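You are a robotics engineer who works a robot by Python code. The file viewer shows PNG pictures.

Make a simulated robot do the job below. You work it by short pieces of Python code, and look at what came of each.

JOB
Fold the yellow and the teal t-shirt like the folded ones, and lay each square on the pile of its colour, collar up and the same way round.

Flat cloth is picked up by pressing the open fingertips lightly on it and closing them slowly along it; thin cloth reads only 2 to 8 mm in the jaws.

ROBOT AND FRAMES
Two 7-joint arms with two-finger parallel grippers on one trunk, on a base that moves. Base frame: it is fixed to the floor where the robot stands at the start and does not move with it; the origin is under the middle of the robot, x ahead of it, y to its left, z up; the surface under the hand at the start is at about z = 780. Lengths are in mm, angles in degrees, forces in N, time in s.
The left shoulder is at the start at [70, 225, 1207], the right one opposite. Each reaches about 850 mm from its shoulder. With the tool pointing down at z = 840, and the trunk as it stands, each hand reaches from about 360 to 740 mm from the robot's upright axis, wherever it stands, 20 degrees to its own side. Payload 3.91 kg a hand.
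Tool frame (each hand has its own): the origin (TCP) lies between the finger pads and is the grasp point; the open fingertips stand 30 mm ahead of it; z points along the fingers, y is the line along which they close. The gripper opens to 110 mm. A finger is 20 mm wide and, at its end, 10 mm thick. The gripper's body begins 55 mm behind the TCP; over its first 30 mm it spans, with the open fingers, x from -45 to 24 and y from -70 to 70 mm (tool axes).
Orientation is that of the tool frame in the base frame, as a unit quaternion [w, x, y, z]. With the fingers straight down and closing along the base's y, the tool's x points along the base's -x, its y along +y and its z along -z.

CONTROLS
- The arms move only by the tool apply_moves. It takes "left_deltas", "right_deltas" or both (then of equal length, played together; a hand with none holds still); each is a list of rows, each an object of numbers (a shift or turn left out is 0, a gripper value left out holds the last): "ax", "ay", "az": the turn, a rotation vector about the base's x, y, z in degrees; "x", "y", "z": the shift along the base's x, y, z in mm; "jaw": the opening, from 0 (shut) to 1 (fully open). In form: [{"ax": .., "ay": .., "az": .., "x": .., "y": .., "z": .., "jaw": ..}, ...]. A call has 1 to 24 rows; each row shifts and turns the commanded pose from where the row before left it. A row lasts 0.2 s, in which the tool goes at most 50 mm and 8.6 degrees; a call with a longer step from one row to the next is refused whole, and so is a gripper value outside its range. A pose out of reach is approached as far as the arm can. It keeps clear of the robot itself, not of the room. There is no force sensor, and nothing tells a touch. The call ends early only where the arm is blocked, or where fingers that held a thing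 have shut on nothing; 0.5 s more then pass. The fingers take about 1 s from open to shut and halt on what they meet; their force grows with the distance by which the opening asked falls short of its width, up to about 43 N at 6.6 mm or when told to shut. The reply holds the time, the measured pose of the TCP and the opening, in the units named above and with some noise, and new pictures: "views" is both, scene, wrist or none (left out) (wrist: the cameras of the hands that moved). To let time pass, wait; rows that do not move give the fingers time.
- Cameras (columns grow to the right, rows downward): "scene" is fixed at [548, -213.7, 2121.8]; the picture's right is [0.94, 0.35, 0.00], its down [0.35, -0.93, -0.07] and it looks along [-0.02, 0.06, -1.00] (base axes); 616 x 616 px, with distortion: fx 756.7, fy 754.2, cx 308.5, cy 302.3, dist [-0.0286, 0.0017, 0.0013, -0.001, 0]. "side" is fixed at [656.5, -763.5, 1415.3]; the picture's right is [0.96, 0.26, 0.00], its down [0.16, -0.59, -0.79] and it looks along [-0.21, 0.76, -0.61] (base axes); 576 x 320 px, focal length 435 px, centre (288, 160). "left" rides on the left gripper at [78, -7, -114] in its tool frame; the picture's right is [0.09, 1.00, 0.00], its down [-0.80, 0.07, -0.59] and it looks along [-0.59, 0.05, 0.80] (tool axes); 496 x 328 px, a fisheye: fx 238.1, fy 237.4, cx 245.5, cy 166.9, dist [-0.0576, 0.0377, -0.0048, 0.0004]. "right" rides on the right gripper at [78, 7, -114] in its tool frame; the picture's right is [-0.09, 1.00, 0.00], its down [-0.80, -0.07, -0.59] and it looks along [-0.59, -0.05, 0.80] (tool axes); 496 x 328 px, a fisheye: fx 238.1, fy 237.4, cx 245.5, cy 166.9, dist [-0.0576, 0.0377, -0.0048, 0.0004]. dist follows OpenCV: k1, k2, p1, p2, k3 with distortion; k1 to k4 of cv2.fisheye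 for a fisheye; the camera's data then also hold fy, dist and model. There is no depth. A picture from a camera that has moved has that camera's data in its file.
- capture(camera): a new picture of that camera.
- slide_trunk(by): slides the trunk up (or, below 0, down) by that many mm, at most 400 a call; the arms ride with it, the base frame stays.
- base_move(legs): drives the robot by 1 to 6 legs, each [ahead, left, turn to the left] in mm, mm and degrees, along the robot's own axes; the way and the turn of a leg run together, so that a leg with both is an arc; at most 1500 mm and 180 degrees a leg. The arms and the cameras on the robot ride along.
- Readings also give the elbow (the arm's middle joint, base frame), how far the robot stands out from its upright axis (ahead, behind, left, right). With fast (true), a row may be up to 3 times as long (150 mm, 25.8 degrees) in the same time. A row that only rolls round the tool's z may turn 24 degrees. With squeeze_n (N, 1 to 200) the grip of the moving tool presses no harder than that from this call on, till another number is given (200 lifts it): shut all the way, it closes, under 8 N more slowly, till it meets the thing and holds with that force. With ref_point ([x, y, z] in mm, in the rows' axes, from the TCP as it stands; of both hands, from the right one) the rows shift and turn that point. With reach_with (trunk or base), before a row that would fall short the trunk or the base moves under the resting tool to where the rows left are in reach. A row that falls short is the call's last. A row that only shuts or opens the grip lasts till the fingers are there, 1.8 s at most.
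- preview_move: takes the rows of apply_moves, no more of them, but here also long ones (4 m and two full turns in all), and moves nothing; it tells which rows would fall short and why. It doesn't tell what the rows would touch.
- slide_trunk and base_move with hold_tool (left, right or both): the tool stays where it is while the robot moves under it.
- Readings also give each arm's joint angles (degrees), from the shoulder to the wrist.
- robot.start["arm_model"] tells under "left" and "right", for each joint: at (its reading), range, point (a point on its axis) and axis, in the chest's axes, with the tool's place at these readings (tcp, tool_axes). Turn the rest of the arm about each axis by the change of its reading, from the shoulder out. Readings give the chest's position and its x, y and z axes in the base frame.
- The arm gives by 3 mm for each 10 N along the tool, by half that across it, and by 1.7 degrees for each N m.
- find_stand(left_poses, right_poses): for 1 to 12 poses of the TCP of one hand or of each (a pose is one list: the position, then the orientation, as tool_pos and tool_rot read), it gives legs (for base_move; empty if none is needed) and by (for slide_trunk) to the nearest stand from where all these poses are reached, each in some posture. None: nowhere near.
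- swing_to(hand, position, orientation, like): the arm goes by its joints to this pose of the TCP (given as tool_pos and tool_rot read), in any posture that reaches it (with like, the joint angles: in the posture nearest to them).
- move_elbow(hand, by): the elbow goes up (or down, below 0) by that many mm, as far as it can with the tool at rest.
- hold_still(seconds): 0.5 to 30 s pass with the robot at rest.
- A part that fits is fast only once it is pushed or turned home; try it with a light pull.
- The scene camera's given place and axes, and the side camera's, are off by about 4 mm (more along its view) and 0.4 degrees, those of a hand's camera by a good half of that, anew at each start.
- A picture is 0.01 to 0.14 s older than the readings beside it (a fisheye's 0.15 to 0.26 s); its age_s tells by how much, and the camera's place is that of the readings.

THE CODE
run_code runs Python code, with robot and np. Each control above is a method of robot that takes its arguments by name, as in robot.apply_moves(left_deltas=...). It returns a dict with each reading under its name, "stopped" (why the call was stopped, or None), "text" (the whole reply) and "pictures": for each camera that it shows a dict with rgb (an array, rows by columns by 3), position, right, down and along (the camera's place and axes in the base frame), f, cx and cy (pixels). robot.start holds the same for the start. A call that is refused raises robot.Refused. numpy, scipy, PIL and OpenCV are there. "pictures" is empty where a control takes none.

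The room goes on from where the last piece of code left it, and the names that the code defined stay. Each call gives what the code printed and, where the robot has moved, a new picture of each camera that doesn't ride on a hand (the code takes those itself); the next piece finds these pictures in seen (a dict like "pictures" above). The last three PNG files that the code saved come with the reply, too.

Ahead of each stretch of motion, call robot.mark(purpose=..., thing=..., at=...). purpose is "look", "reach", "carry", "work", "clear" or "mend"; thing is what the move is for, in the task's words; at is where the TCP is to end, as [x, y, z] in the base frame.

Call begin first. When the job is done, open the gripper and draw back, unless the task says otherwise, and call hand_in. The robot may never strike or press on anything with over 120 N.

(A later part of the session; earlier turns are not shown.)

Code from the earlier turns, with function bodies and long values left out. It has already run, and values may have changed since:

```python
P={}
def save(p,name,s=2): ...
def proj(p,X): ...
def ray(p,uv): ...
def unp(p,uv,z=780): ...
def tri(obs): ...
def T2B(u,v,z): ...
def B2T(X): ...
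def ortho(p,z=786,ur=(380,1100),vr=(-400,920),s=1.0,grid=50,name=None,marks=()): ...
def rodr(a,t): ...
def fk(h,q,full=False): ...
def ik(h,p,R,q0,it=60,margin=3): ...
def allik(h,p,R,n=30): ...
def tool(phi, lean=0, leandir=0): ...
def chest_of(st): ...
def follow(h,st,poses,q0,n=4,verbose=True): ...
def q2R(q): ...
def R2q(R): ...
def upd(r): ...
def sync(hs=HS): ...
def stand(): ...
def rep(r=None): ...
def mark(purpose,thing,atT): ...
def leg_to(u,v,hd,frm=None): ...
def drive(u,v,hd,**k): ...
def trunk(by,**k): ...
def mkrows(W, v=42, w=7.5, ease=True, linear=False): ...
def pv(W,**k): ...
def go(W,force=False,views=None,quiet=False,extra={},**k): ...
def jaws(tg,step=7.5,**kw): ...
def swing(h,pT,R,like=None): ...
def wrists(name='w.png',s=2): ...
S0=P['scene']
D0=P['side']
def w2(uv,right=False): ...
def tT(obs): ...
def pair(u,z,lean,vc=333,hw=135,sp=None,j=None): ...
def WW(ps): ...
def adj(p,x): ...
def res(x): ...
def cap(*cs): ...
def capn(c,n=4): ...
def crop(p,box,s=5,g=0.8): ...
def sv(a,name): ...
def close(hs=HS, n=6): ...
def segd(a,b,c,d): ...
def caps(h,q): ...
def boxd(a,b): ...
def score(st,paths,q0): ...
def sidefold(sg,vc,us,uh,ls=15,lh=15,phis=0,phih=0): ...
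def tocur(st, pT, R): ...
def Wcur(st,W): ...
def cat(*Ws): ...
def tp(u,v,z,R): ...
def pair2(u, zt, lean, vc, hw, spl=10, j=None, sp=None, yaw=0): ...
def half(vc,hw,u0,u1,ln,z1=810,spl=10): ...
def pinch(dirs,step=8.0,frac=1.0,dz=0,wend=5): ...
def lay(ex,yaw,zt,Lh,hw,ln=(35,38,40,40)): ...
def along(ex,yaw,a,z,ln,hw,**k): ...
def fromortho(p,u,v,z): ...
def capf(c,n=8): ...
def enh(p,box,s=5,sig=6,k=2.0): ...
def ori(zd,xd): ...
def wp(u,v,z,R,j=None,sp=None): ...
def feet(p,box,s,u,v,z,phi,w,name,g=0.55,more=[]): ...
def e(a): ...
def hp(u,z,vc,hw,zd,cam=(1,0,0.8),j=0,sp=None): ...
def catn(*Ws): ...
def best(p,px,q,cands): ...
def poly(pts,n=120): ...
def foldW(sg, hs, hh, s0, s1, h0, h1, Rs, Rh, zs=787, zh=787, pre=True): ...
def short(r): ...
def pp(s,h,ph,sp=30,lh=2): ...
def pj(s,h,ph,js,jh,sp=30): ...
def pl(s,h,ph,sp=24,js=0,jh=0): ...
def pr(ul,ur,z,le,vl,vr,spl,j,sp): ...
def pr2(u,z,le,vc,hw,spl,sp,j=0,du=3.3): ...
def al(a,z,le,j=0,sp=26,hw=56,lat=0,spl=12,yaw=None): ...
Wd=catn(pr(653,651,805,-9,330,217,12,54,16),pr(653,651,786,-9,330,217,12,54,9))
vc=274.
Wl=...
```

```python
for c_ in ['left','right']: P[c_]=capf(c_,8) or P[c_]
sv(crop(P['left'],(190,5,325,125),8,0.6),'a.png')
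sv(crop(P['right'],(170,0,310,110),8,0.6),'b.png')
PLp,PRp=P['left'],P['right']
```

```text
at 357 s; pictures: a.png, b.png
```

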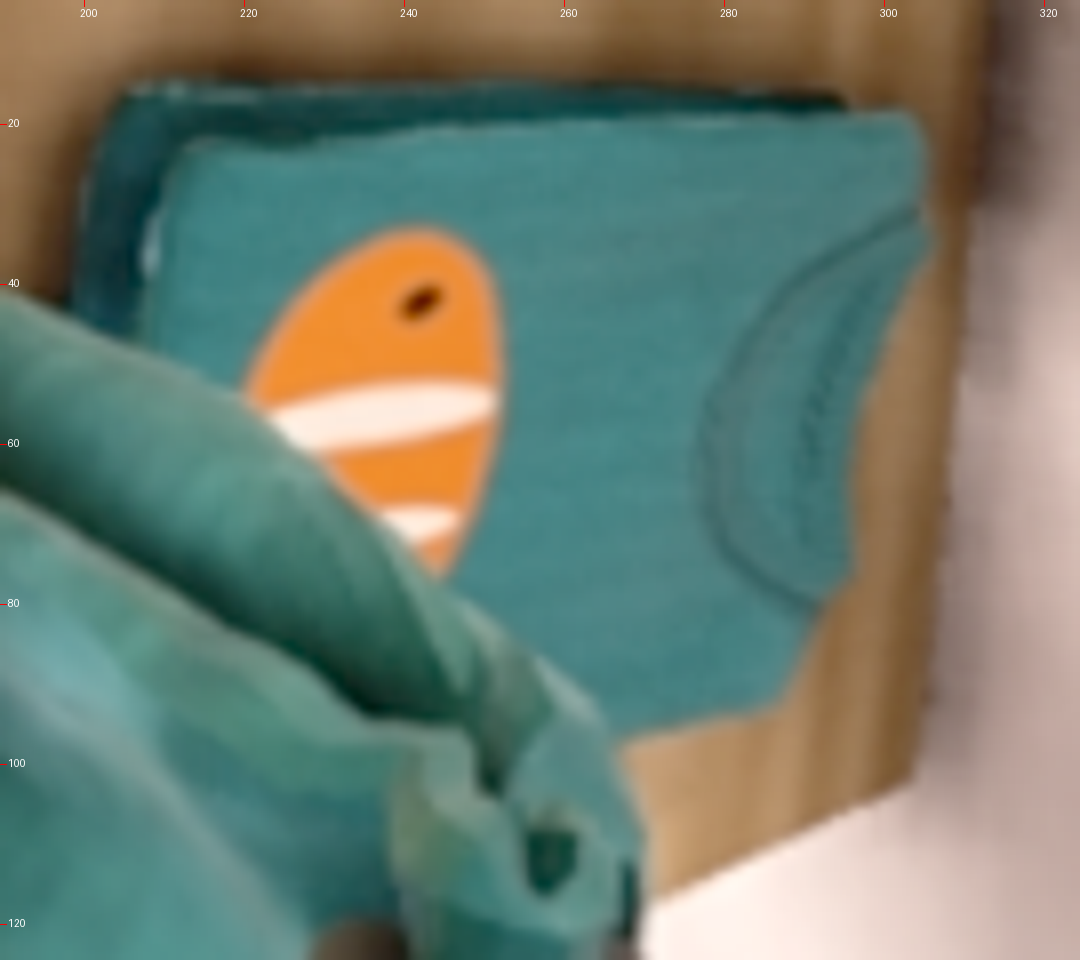

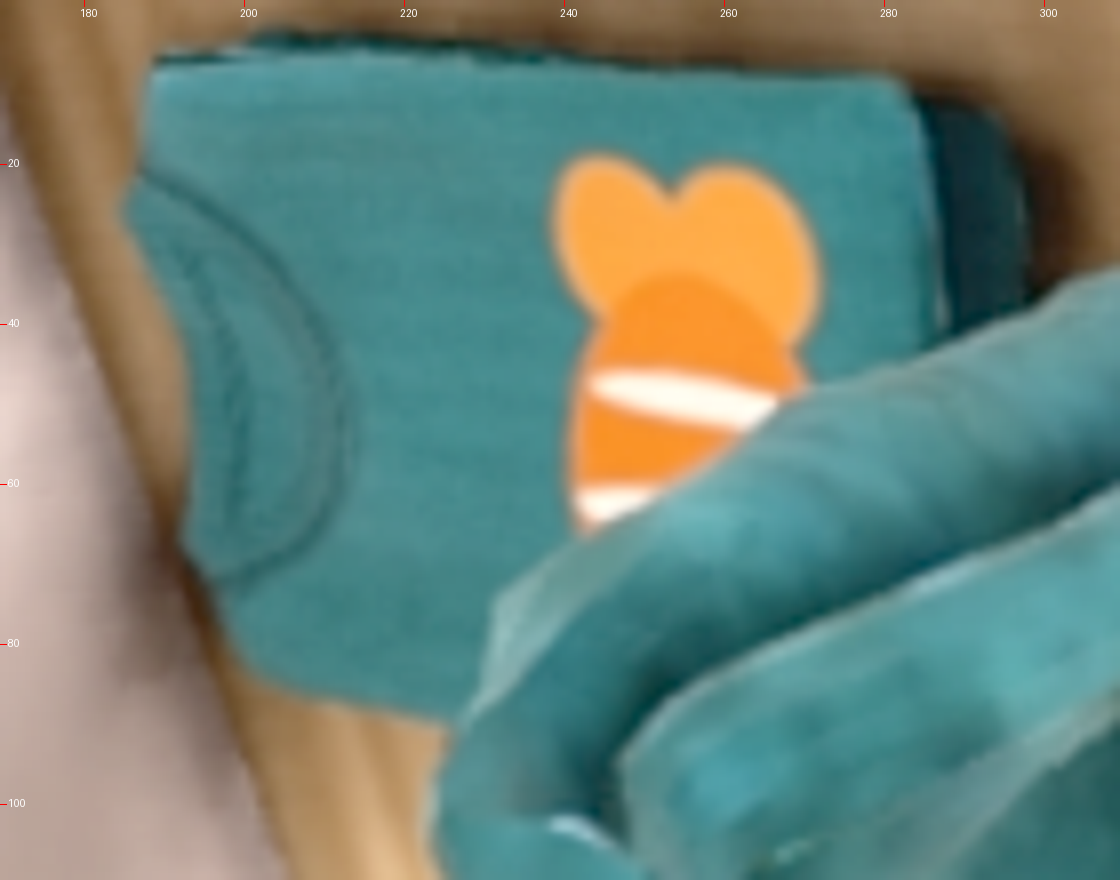

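```python
O={'Ltip':((306,35),(191.5,67)),'Rtip':((296.5,76),(184.5,26)),'Lsh':((304,19.5),(201,84)),'Rsh':((286.5,92.5),(188.5,8.5)),'stripe1':((251.5,54.5),(241.5,62)),'stripe2':((247,69.5),(243,47.5)),'neckL':((304,31),(196,72)),'neckR':((292,80.5),(187,21.5))}
for n,(a,b) in O.items(): print(n,tT([(PLp,a),(PRp,b)]))
for n,p,px,z in [('nearL',PLp,(211,23),806),('nearR',PRp,(282,10),806),('lowL',PLp,(204,16),788),('lowR',PRp,(295,14),788),('wall',PLp,(310,40),780),('wall',PLp,(304,100),780),('wall',PRp,(175,25),780),('wall',PRp,(200,100),780)]: print(n,B2T(unp(p,px,z)).round(1))
ortho(PLp,810,(750,1080),(-290,10),3,25,'a.png')
```

```text
Ltip (array([1025.2, -125.5,  806.2]), [array([0.2, 0. ]), array([ 0.2, -0. ])])
Rtip (array([1000.1, -222.9,  808.1]), [array([-0.4, -0.1]), array([-0.5,  0.1])])
Lsh (array([1008.4,  -83.9,  813.1]), [array([-0.3, -0.1]), array([-0.3,  0.1])])
Rsh (array([ 969.6, -256.4,  810.5]), [array([-0.5, -0.1]), array([-0.6,  0.1])])
stripe1 (array([ 882.5, -129.9,  811.9]), [array([-0.6, -0.1]), array([-0.5,  0.1])])
stripe2 (array([ 870.6, -158.1,  811.7]), [array([-0.6, -0.1]), array([-0.6,  0.1])])
neckL (array([1014.9, -112.8,  808.7]), [array([-0.2, -0.1]), array([-0.1,  0. ])])
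neckR (array([ 987.3, -230.8,  808.4]), [array([-0.2, -0.1]), array([-0.2,  0.1])])
nearL [819.5 -51.  806. ]
nearR [ 783.3 -215.9  806. ]
lowL [817.4 -41.3 788. ]
lowR [ 771.7 -205.2  788. ]
wall [1066.4 -156.5  780. ]
wall [1065.2 -341.5  780. ]
wall [1061. -230.  780.]
wall [1074.1  -19.1  780. ]
at 357 s; pictures: a.png
```

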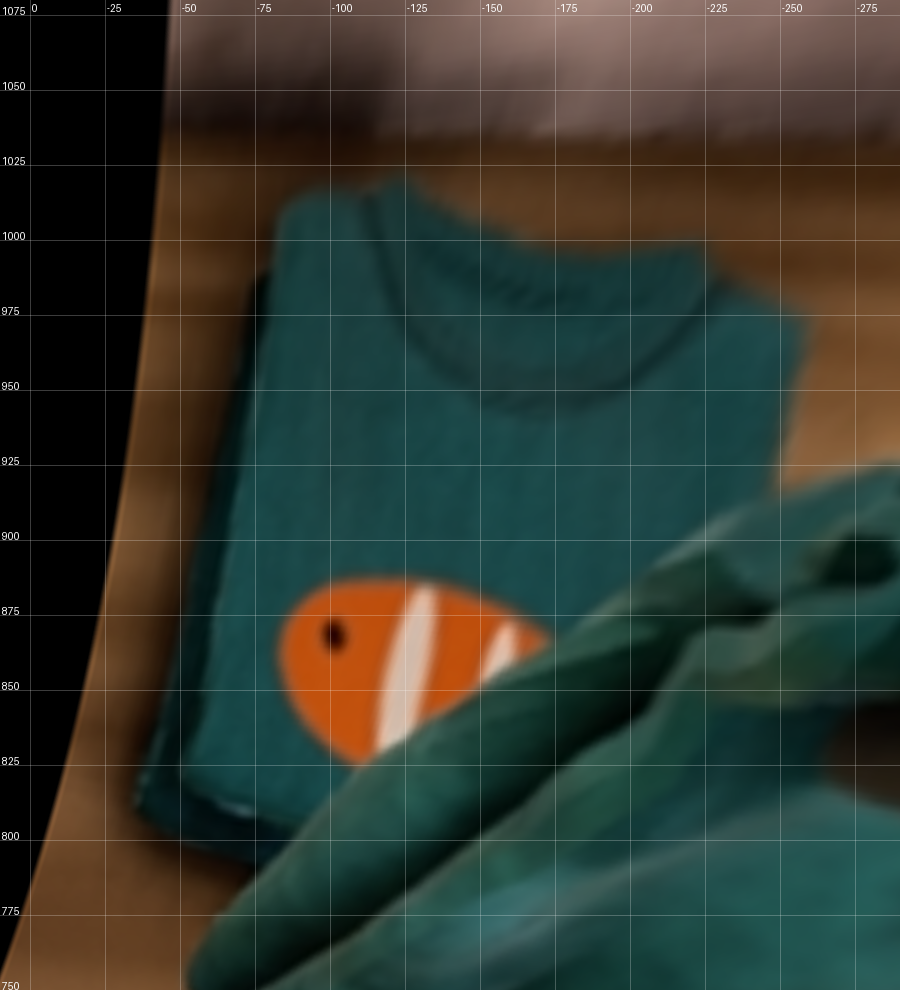

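```python
ex0=np.array([801,-133.5]); yw=-11.5; top=811
W1=WW([al(60,top+232,40,sp=30,lat=2),al(160,top+230,45,sp=28,lat=3),al(218,top+212,48,sp=16,lat=3)])
W2=WW([al(220,top+172,48,sp=14,lat=3)])
W3=WW([al(200,top+163,48,sp=14,lat=3),al(160,top+148,48,sp=20,lat=3),al(110,top+116,48,sp=22,lat=2),al(62,top+70,48,sp=22,lat=2),al(22,top+26,46,sp=14,lat=1)])
print(short(pv(catn(W1,W2,W3))))
mark('carry','folded teal t-shirt',(823,-137,858))
go(W1)
for c_ in ['left','right','side','scene']: P[c_]=capf(c_,3) or P[c_]
wrists()
```

```text
every row is in reach
13 rows
left at [1005.7 -107.5 1043.5] err [-0.6  1.2  0.9] w 7.0 q [ 103   24 -109   76  -40  -15   45]
right at [ 981.5 -229.4 1043.3] err [0.1 1.2 0.7] w 8.2 q [ 103   24 -109   76  -40  -15   46]
stand (np.float64(274.4), np.float64(-29.7), np.float64(-11.3), 5.9) t 360.7
at 362 s; pictures: scene, side, w.png
```

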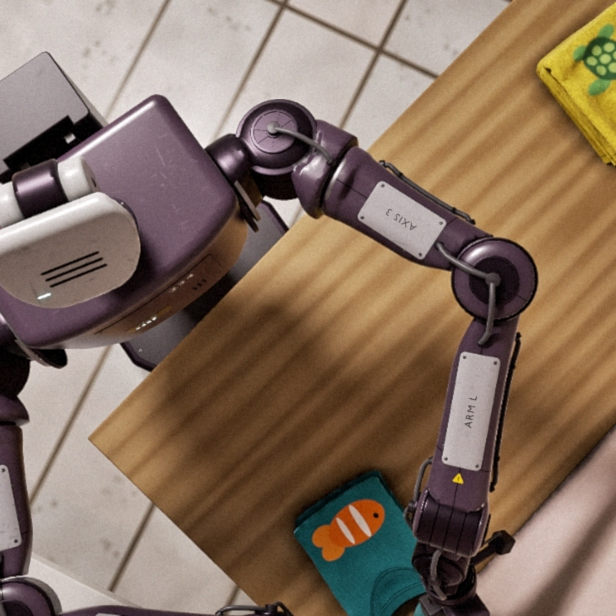

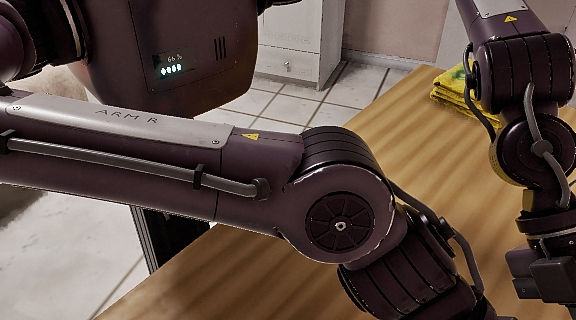

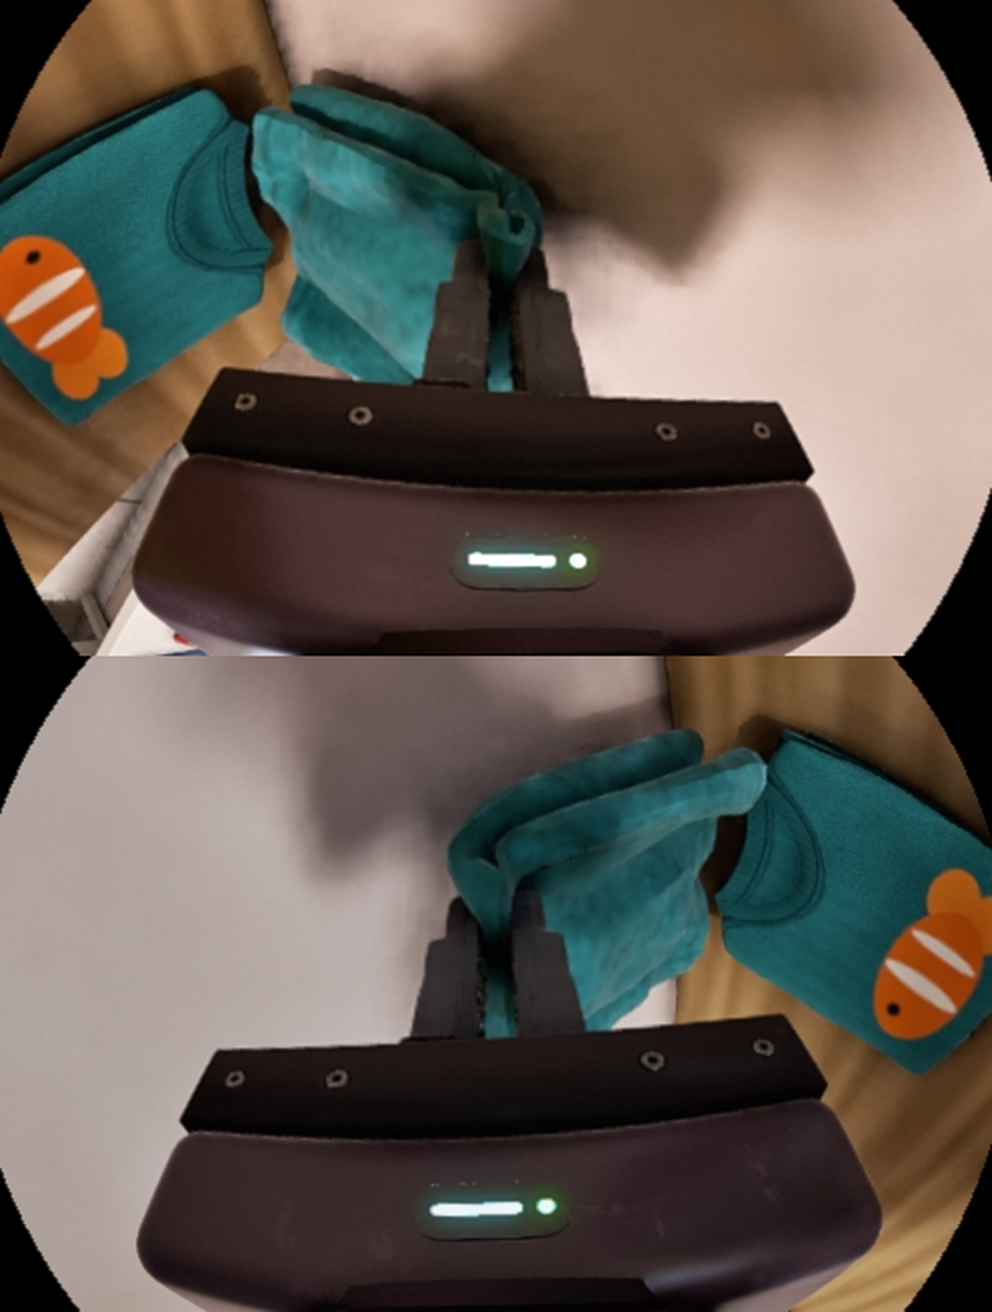

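```python
def AL(X): 
    d=np.array(X[:2])-ex0; return np.round([d@e(yw),d@e(yw+90),X[2]-top],1)
for n,(a,b) in {'Rhem':((142,163),(382,57)),'Lhem':((127,58),(350,150))}.items():
    X,r=tT([(P['left'],a),(P['right'],b)]); print(n,X,AL(X),r)
for n,p,px in [('Lsh',P['left'],(149,47)),('Rsh',P['right'],(347,40))]:
    for z in (838,845): X=B2T(unp(p,px,z)); print(n,X.round(),AL(X))
```

```text
Rhem [ 967.8 -246.5  862.7] [186.  -77.5  51.7] [array([-1.4,  0.6]), array([-2. , -0.6])]
Lhem [1013.1 -100.5  853.4] [201.3  74.6  42.4] [array([-3.7,  1.1]), array([-2.8, -0.8])]
Lsh [1053. -111.  838.] [241.9  72.5  27. ]
Lsh [1050. -108.  845.] [238.7  75.   34. ]
Rsh [1019. -254.  838.] [237.2 -74.7  27. ]
Rsh [1015. -256.  845.] [234.1 -76.9  34. ]
at 362 s; pictures: none, as the robot has not moved
```

```python
W=WW([al(217,top+174,48,sp=14,lat=3.5),al(198,top+163,48,sp=14,lat=3.5),al(160,top+148,48,sp=20,lat=3.5),al(110,top+116,48,sp=22,lat=3),al(75,top+84,48,sp=20,lat=2.5)])
print(pv(W))
go(W)
for c_ in ['left','right','scene']: P[c_]=capf(c_,3) or P[c_]
wrists()
ortho(P['scene'],825,(750,1080),(-290,10),3,25,'a.png')
```

```text
(13, 'every row is in reach')
13 rows
left at [865.3 -79.8 915.5] err [-0.8  0.8  0.9] w 7.0 q [  95   34 -118  105  -28  -39   50]
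right at [ 840.4 -201.9  915.4] err [-0.8  0.7  0.8] w 8.2 q [  94   35 -117  105  -29  -40   50]
stand (np.float64(274.4), np.float64(-29.7), np.float64(-11.3), 6.1) t 364.8
at 366 s; pictures: scene, side, w.png, a.png
```

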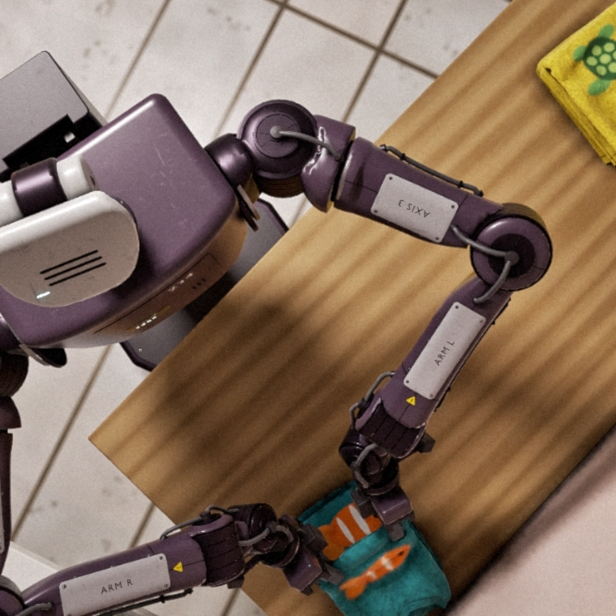

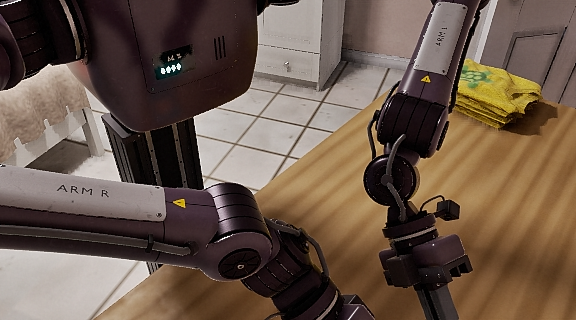

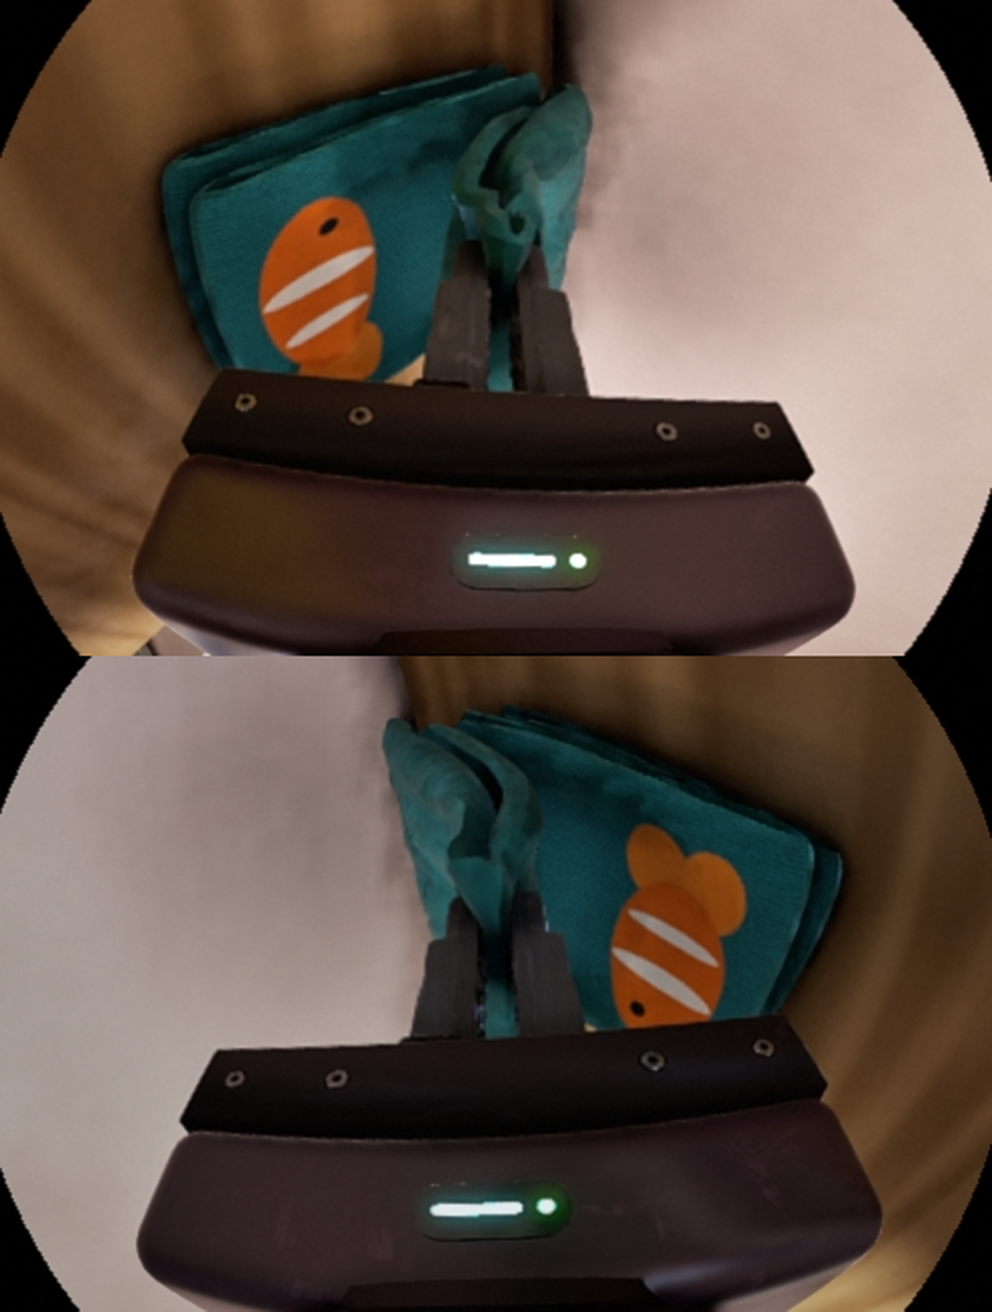

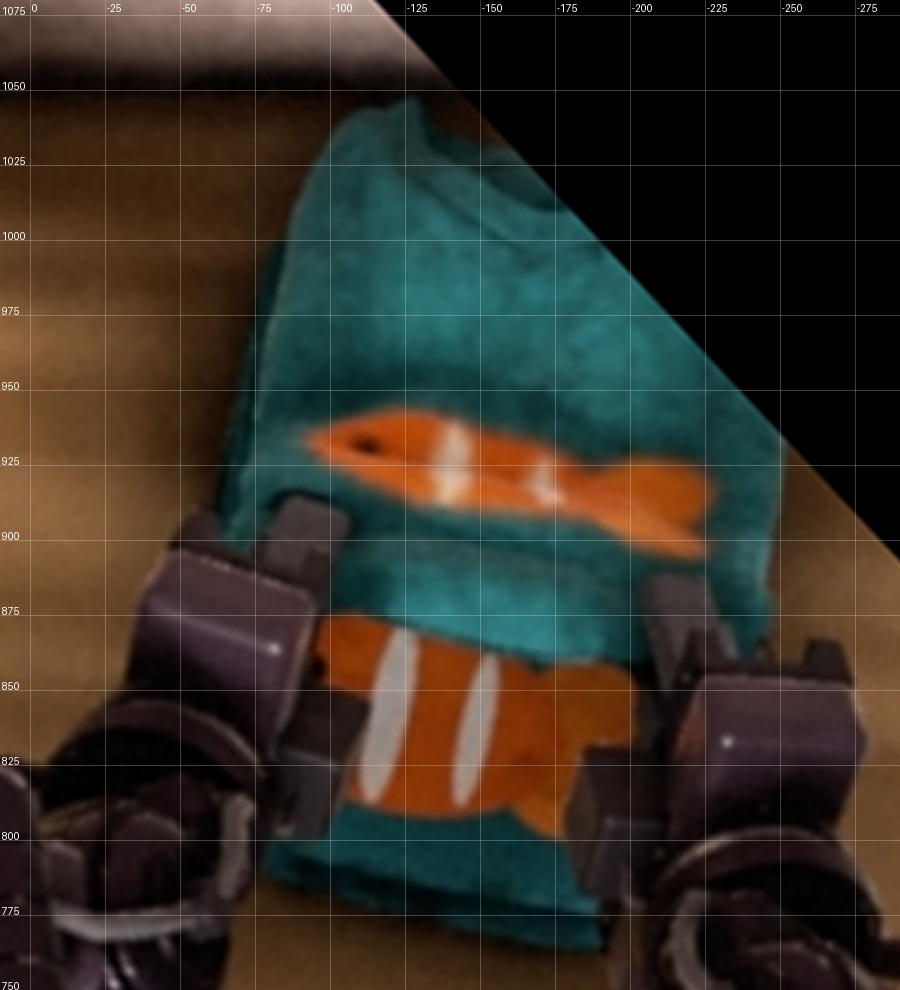

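```python
W=WW([al(46,top+55,48,sp=16,lat=3),al(22,top+27,47,sp=12,lat=3)])
print(pv(W))
go(W)
for c_ in ['left','right','scene']: P[c_]=capf(c_,3) or P[c_]
wrists()
ortho(P['scene'],830,(750,1080),(-290,10),3,25,'a.png')
```

```text
(7, 'every row is in reach')
7 rows
left at [814.  -69.3 859. ] err [-0.5  0.4  1. ] w 7.0 q [  89   35 -124  109  -19  -47   46]
right at [ 789.2 -190.8  858.9] err [-0.5  0.8  0.9] w 8.2 q [  88   35 -123  109  -19  -48   45]
stand (np.float64(274.4), np.float64(-29.7), np.float64(-11.3), 6.2) t 367.5
at 368 s; pictures: scene, side, w.png, a.png
```

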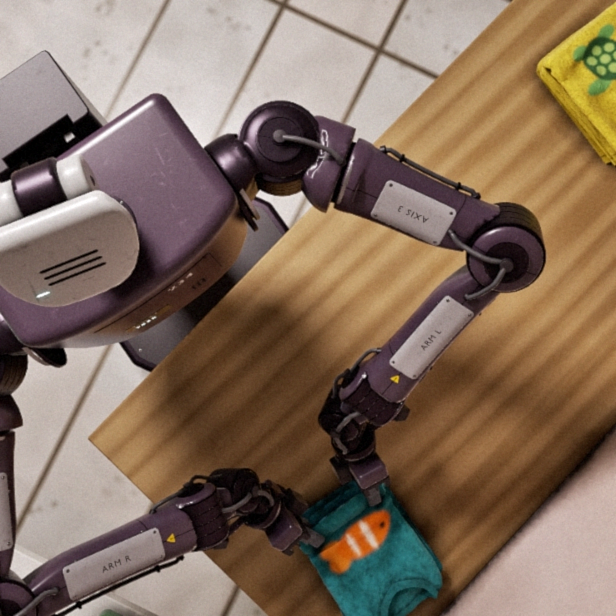

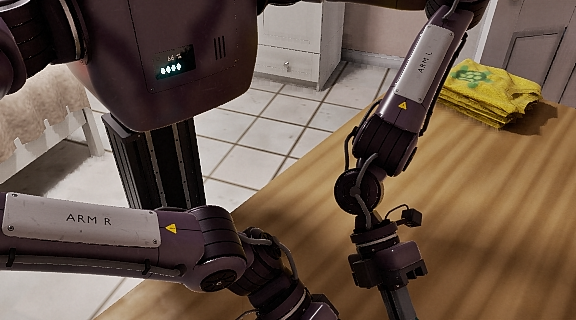

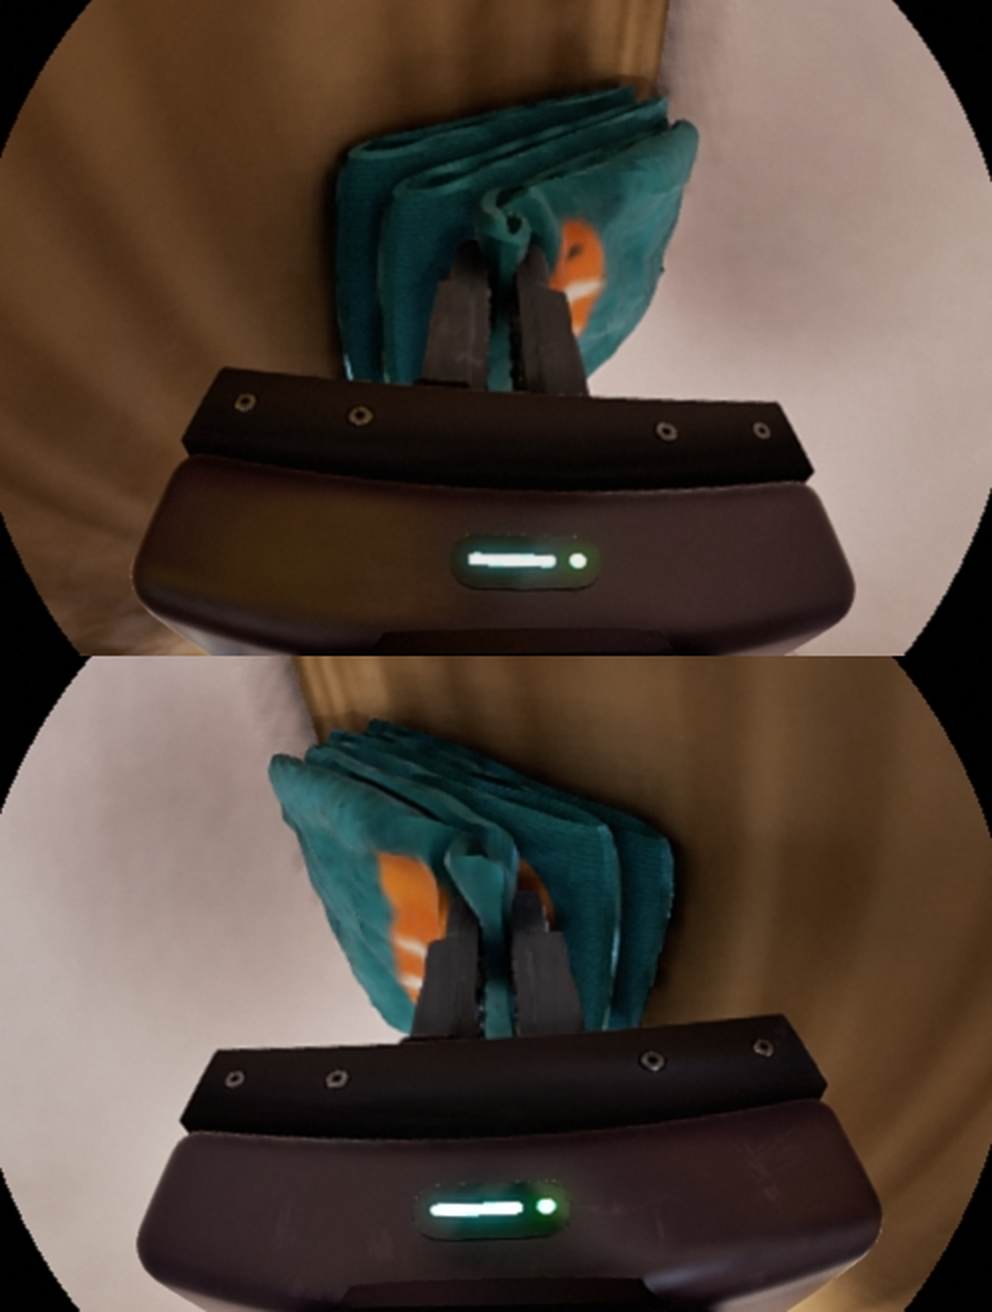

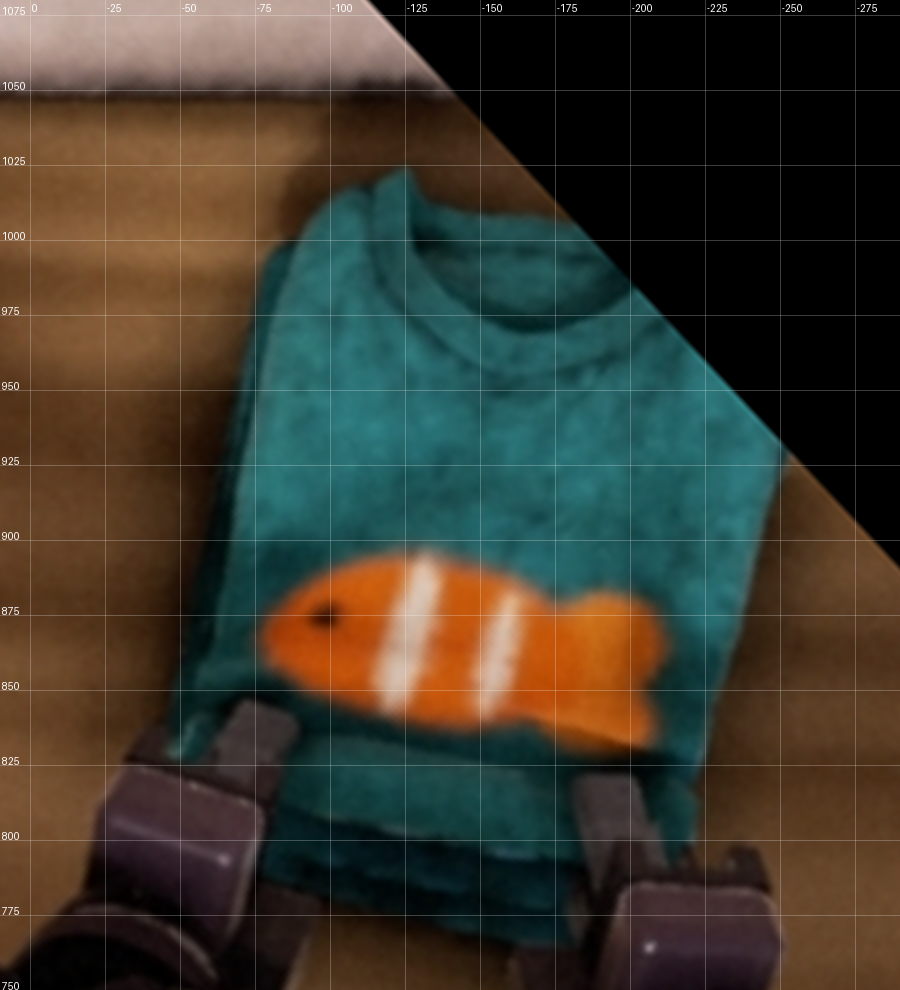

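```python
W=WW([al(19,top+24,48,j=0,sp=4,lat=3),al(19,top+25,48,j=24,sp=0.6,lat=3),al(-12,top+42,46,j=26,sp=12,lat=3),al(-45,top+85,38,j=30,sp=22,lat=3,hw=62),al(-90,top+170,22,j=50,sp=32,lat=3,hw=110)])
print(pv(W))
mark('clear','folded teal t-shirt',(713,-113,1010))
go(W)
for c_ in ['left','right','scene','side']: P[c_]=capf(c_,4) or P[c_]
wrists()
ortho(P['scene'],830,(750,1080),(-290,10),3,25,'a.png')
```

```text
(13, 'every row is in reach')
13 rows
left at [ 725.5    4.7 1009.2] err [-0.3  1.2  1. ] w 49.9 q [ 108   52 -100  131  -69   -9   76]
right at [ 678.8 -223.1 1009.3] err [-0.7  1.3  1.1] w 49.9 q [105  51 -97 131 -72 -10  77]
stand (np.float64(274.3), np.float64(-29.7), np.float64(-11.3), 6.9) t 375.4
at 375 s; pictures: scene, side, w.png, a.png
```

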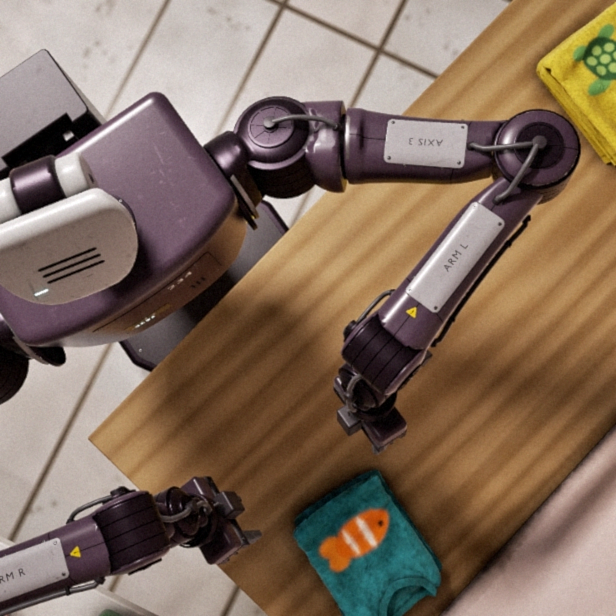

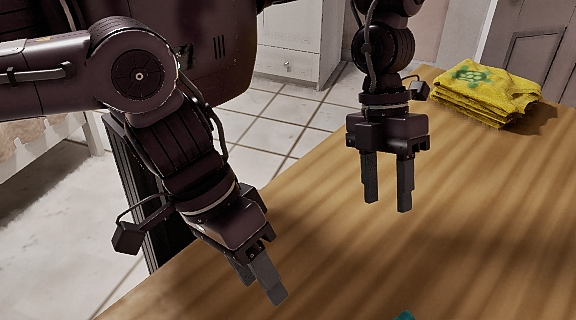

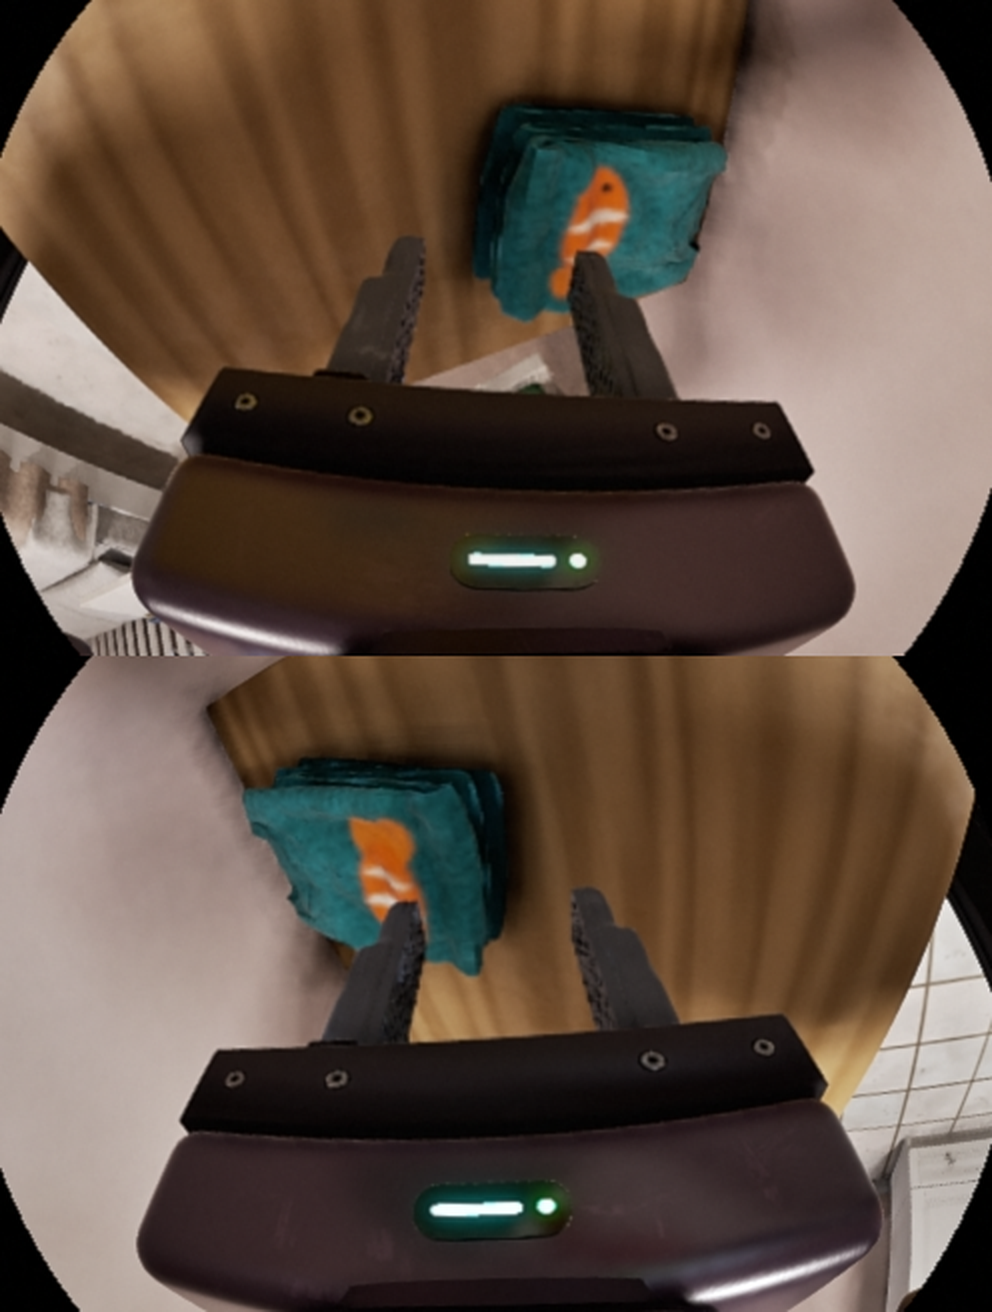

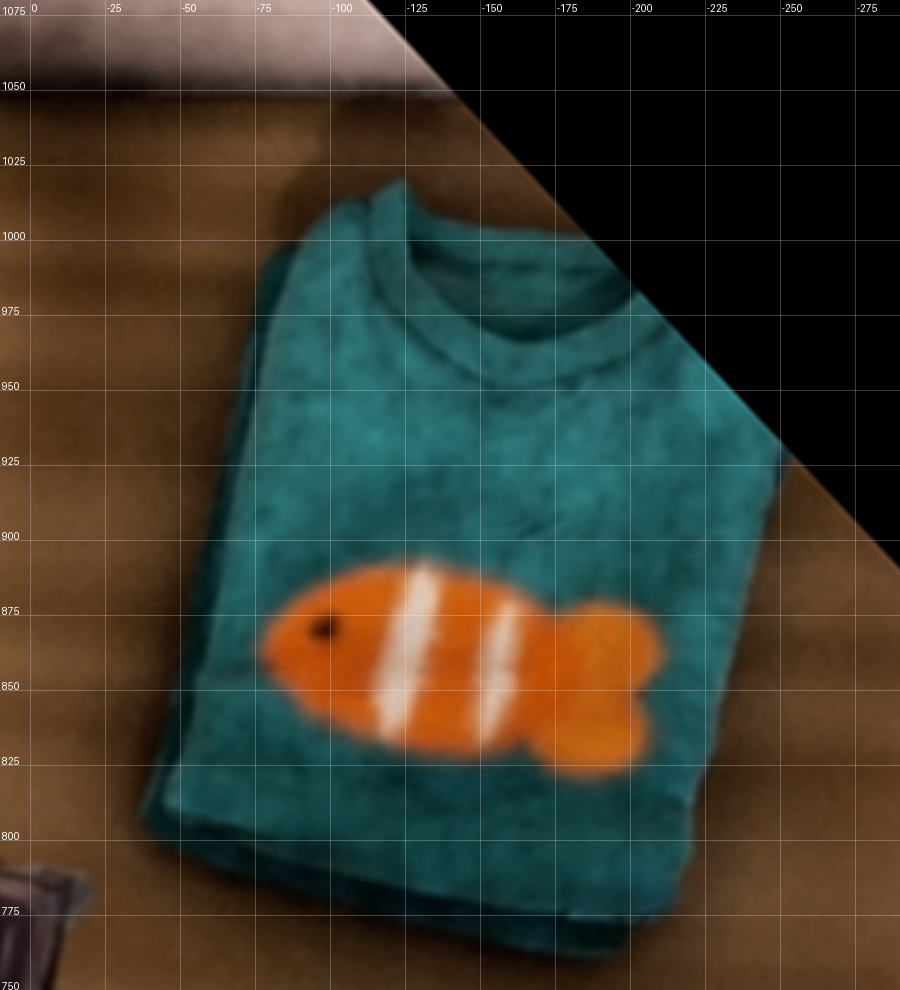

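```python
for c_ in ['left','right','scene','side']: P[c_]=capf(c_,8) or P[c_]
sv(crop(P['left'],(225,40,375,175),7,0.55),'a.png')
sv(crop(P['right'],(110,40,265,170),7,0.55),'b.png')
def arr(x): return np.array(x) if not isinstance(x,np.ndarray) else x
a=arr(crop(D0,(420,45,560,140),4,0.7)); b=arr(crop(P['side'],(420,45,560,140),4,0.7))
c=arr(crop(S0,(280,460,460,615),3,0.7)); d=arr(crop(P['scene'],(280,460,460,615),3,0.7))
top_=np.hstack([a,b]); bot=np.hstack([c,d]); w_=max(top_.shape[1],bot.shape[1])
pad=lambda x:np.pad(x,((0,0),(0,w_-x.shape[1]),(0,0)))
sv(np.vstack([pad(top_),pad(bot)]),'c.png')
```

```text
at 375 s; pictures: a.png, b.png, c.png
```

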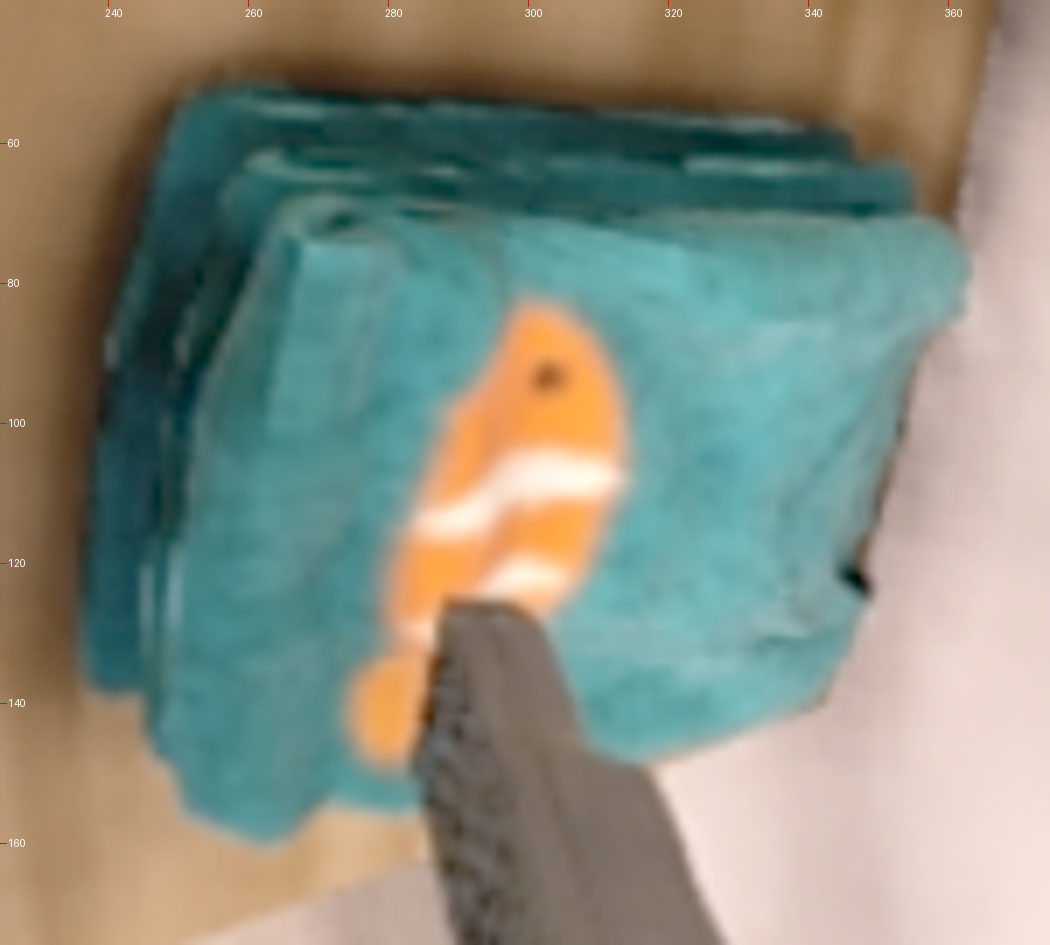

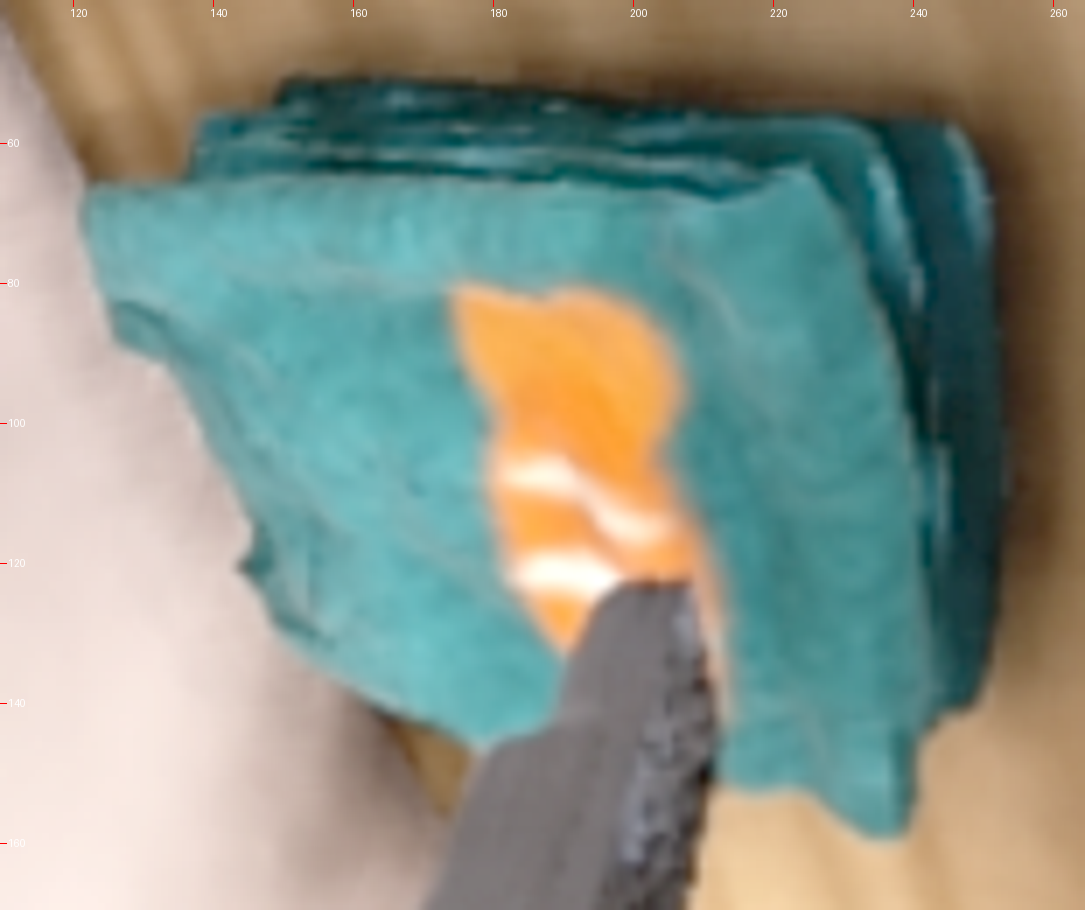

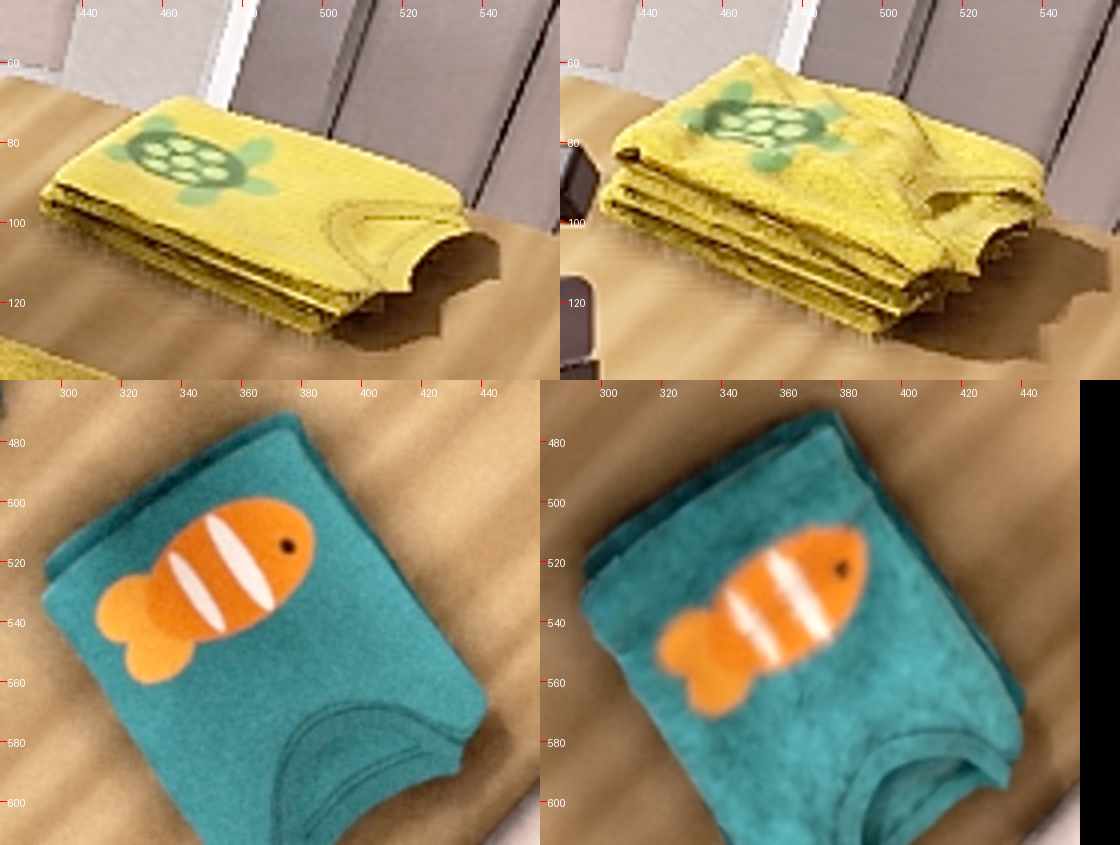

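```python
O={'stripe1far':((313,108),(183,122.5)),'stripe2far':((305.5,122.5),(181.5,107.5)),'Rtip':((348.5,124),(126,87)),'Ltip':((362,84),(144.5,121)),'Rsh':((342,139.5),(122,68)),'nearL':((268,74),(238,158)),'nearR':((251,155),(225,64)),'nearR2':((263,160),(213,67)),'stripe2near':((282,130),(205,115))}
for n,(a,b) in O.items():
    X,r=tT([(P['left'],a),(P['right'],b)]); print(n,X,AL(X),np.round(r,1).tolist())
X,r=tT([(P['left'],(303,93)),(P['scene'],(380.5,522.5))]); print('eye',X,AL(X),r)
ortho(P['left'],838,(750,1080),(-290,10),2.4,25,'a.png'); ortho(P['right'],838,(750,1080),(-290,10),2.4,25,'b.png')
```

```text
stripe1far [ 892.1 -131.4  846.8] [88.9 20.2 35.8] [[-0.4, -0.2], [-0.4, 0.2]]
stripe2far [ 880.9 -160.9  845.2] [ 83.8 -10.9  34.2] [[-0.6, -0.2], [-0.6, 0.2]]
Rtip [1004.3 -218.2  835.4] [216.1 -42.5  24.4] [[0.1, 0.0], [0.1, -0.1]]
Ltip [1025.1 -125.7  824.9] [218.   52.3  13.9] [[-0.4, -0.2], [-0.3, 0.2]]
Rsh [ 991.2 -257.7  836.2] [211.1 -83.8  25.2] [[-1.3, -0.7], [-1.6, 0.8]]
nearL [814.3 -48.9 843.5] [-3.8 85.6 32.5] [[-1.0, -0.2], [-0.8, 0.1]]
nearR [ 783.7 -216.4  828.8] [ -0.4 -84.7  17.8] [[0.1, -0.0], [0.2, -0.0]]
nearR2 [ 797.2 -220.2  843.8] [ 13.6 -85.7  32.8] [[-1.6, -0.3], [-2.1, 0.5]]
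stripe2near [ 830.8 -150.1  855.3] [ 32.5 -10.3  44.3] [[-0.2, -0.1], [-0.1, 0.1]]
eye [868.6 -95.3 847.6] [58.6 50.9 36.6] [array([-0.9,  0.6]), array([1. , 0.3])]
at 375 s; pictures: a.png, b.png
```

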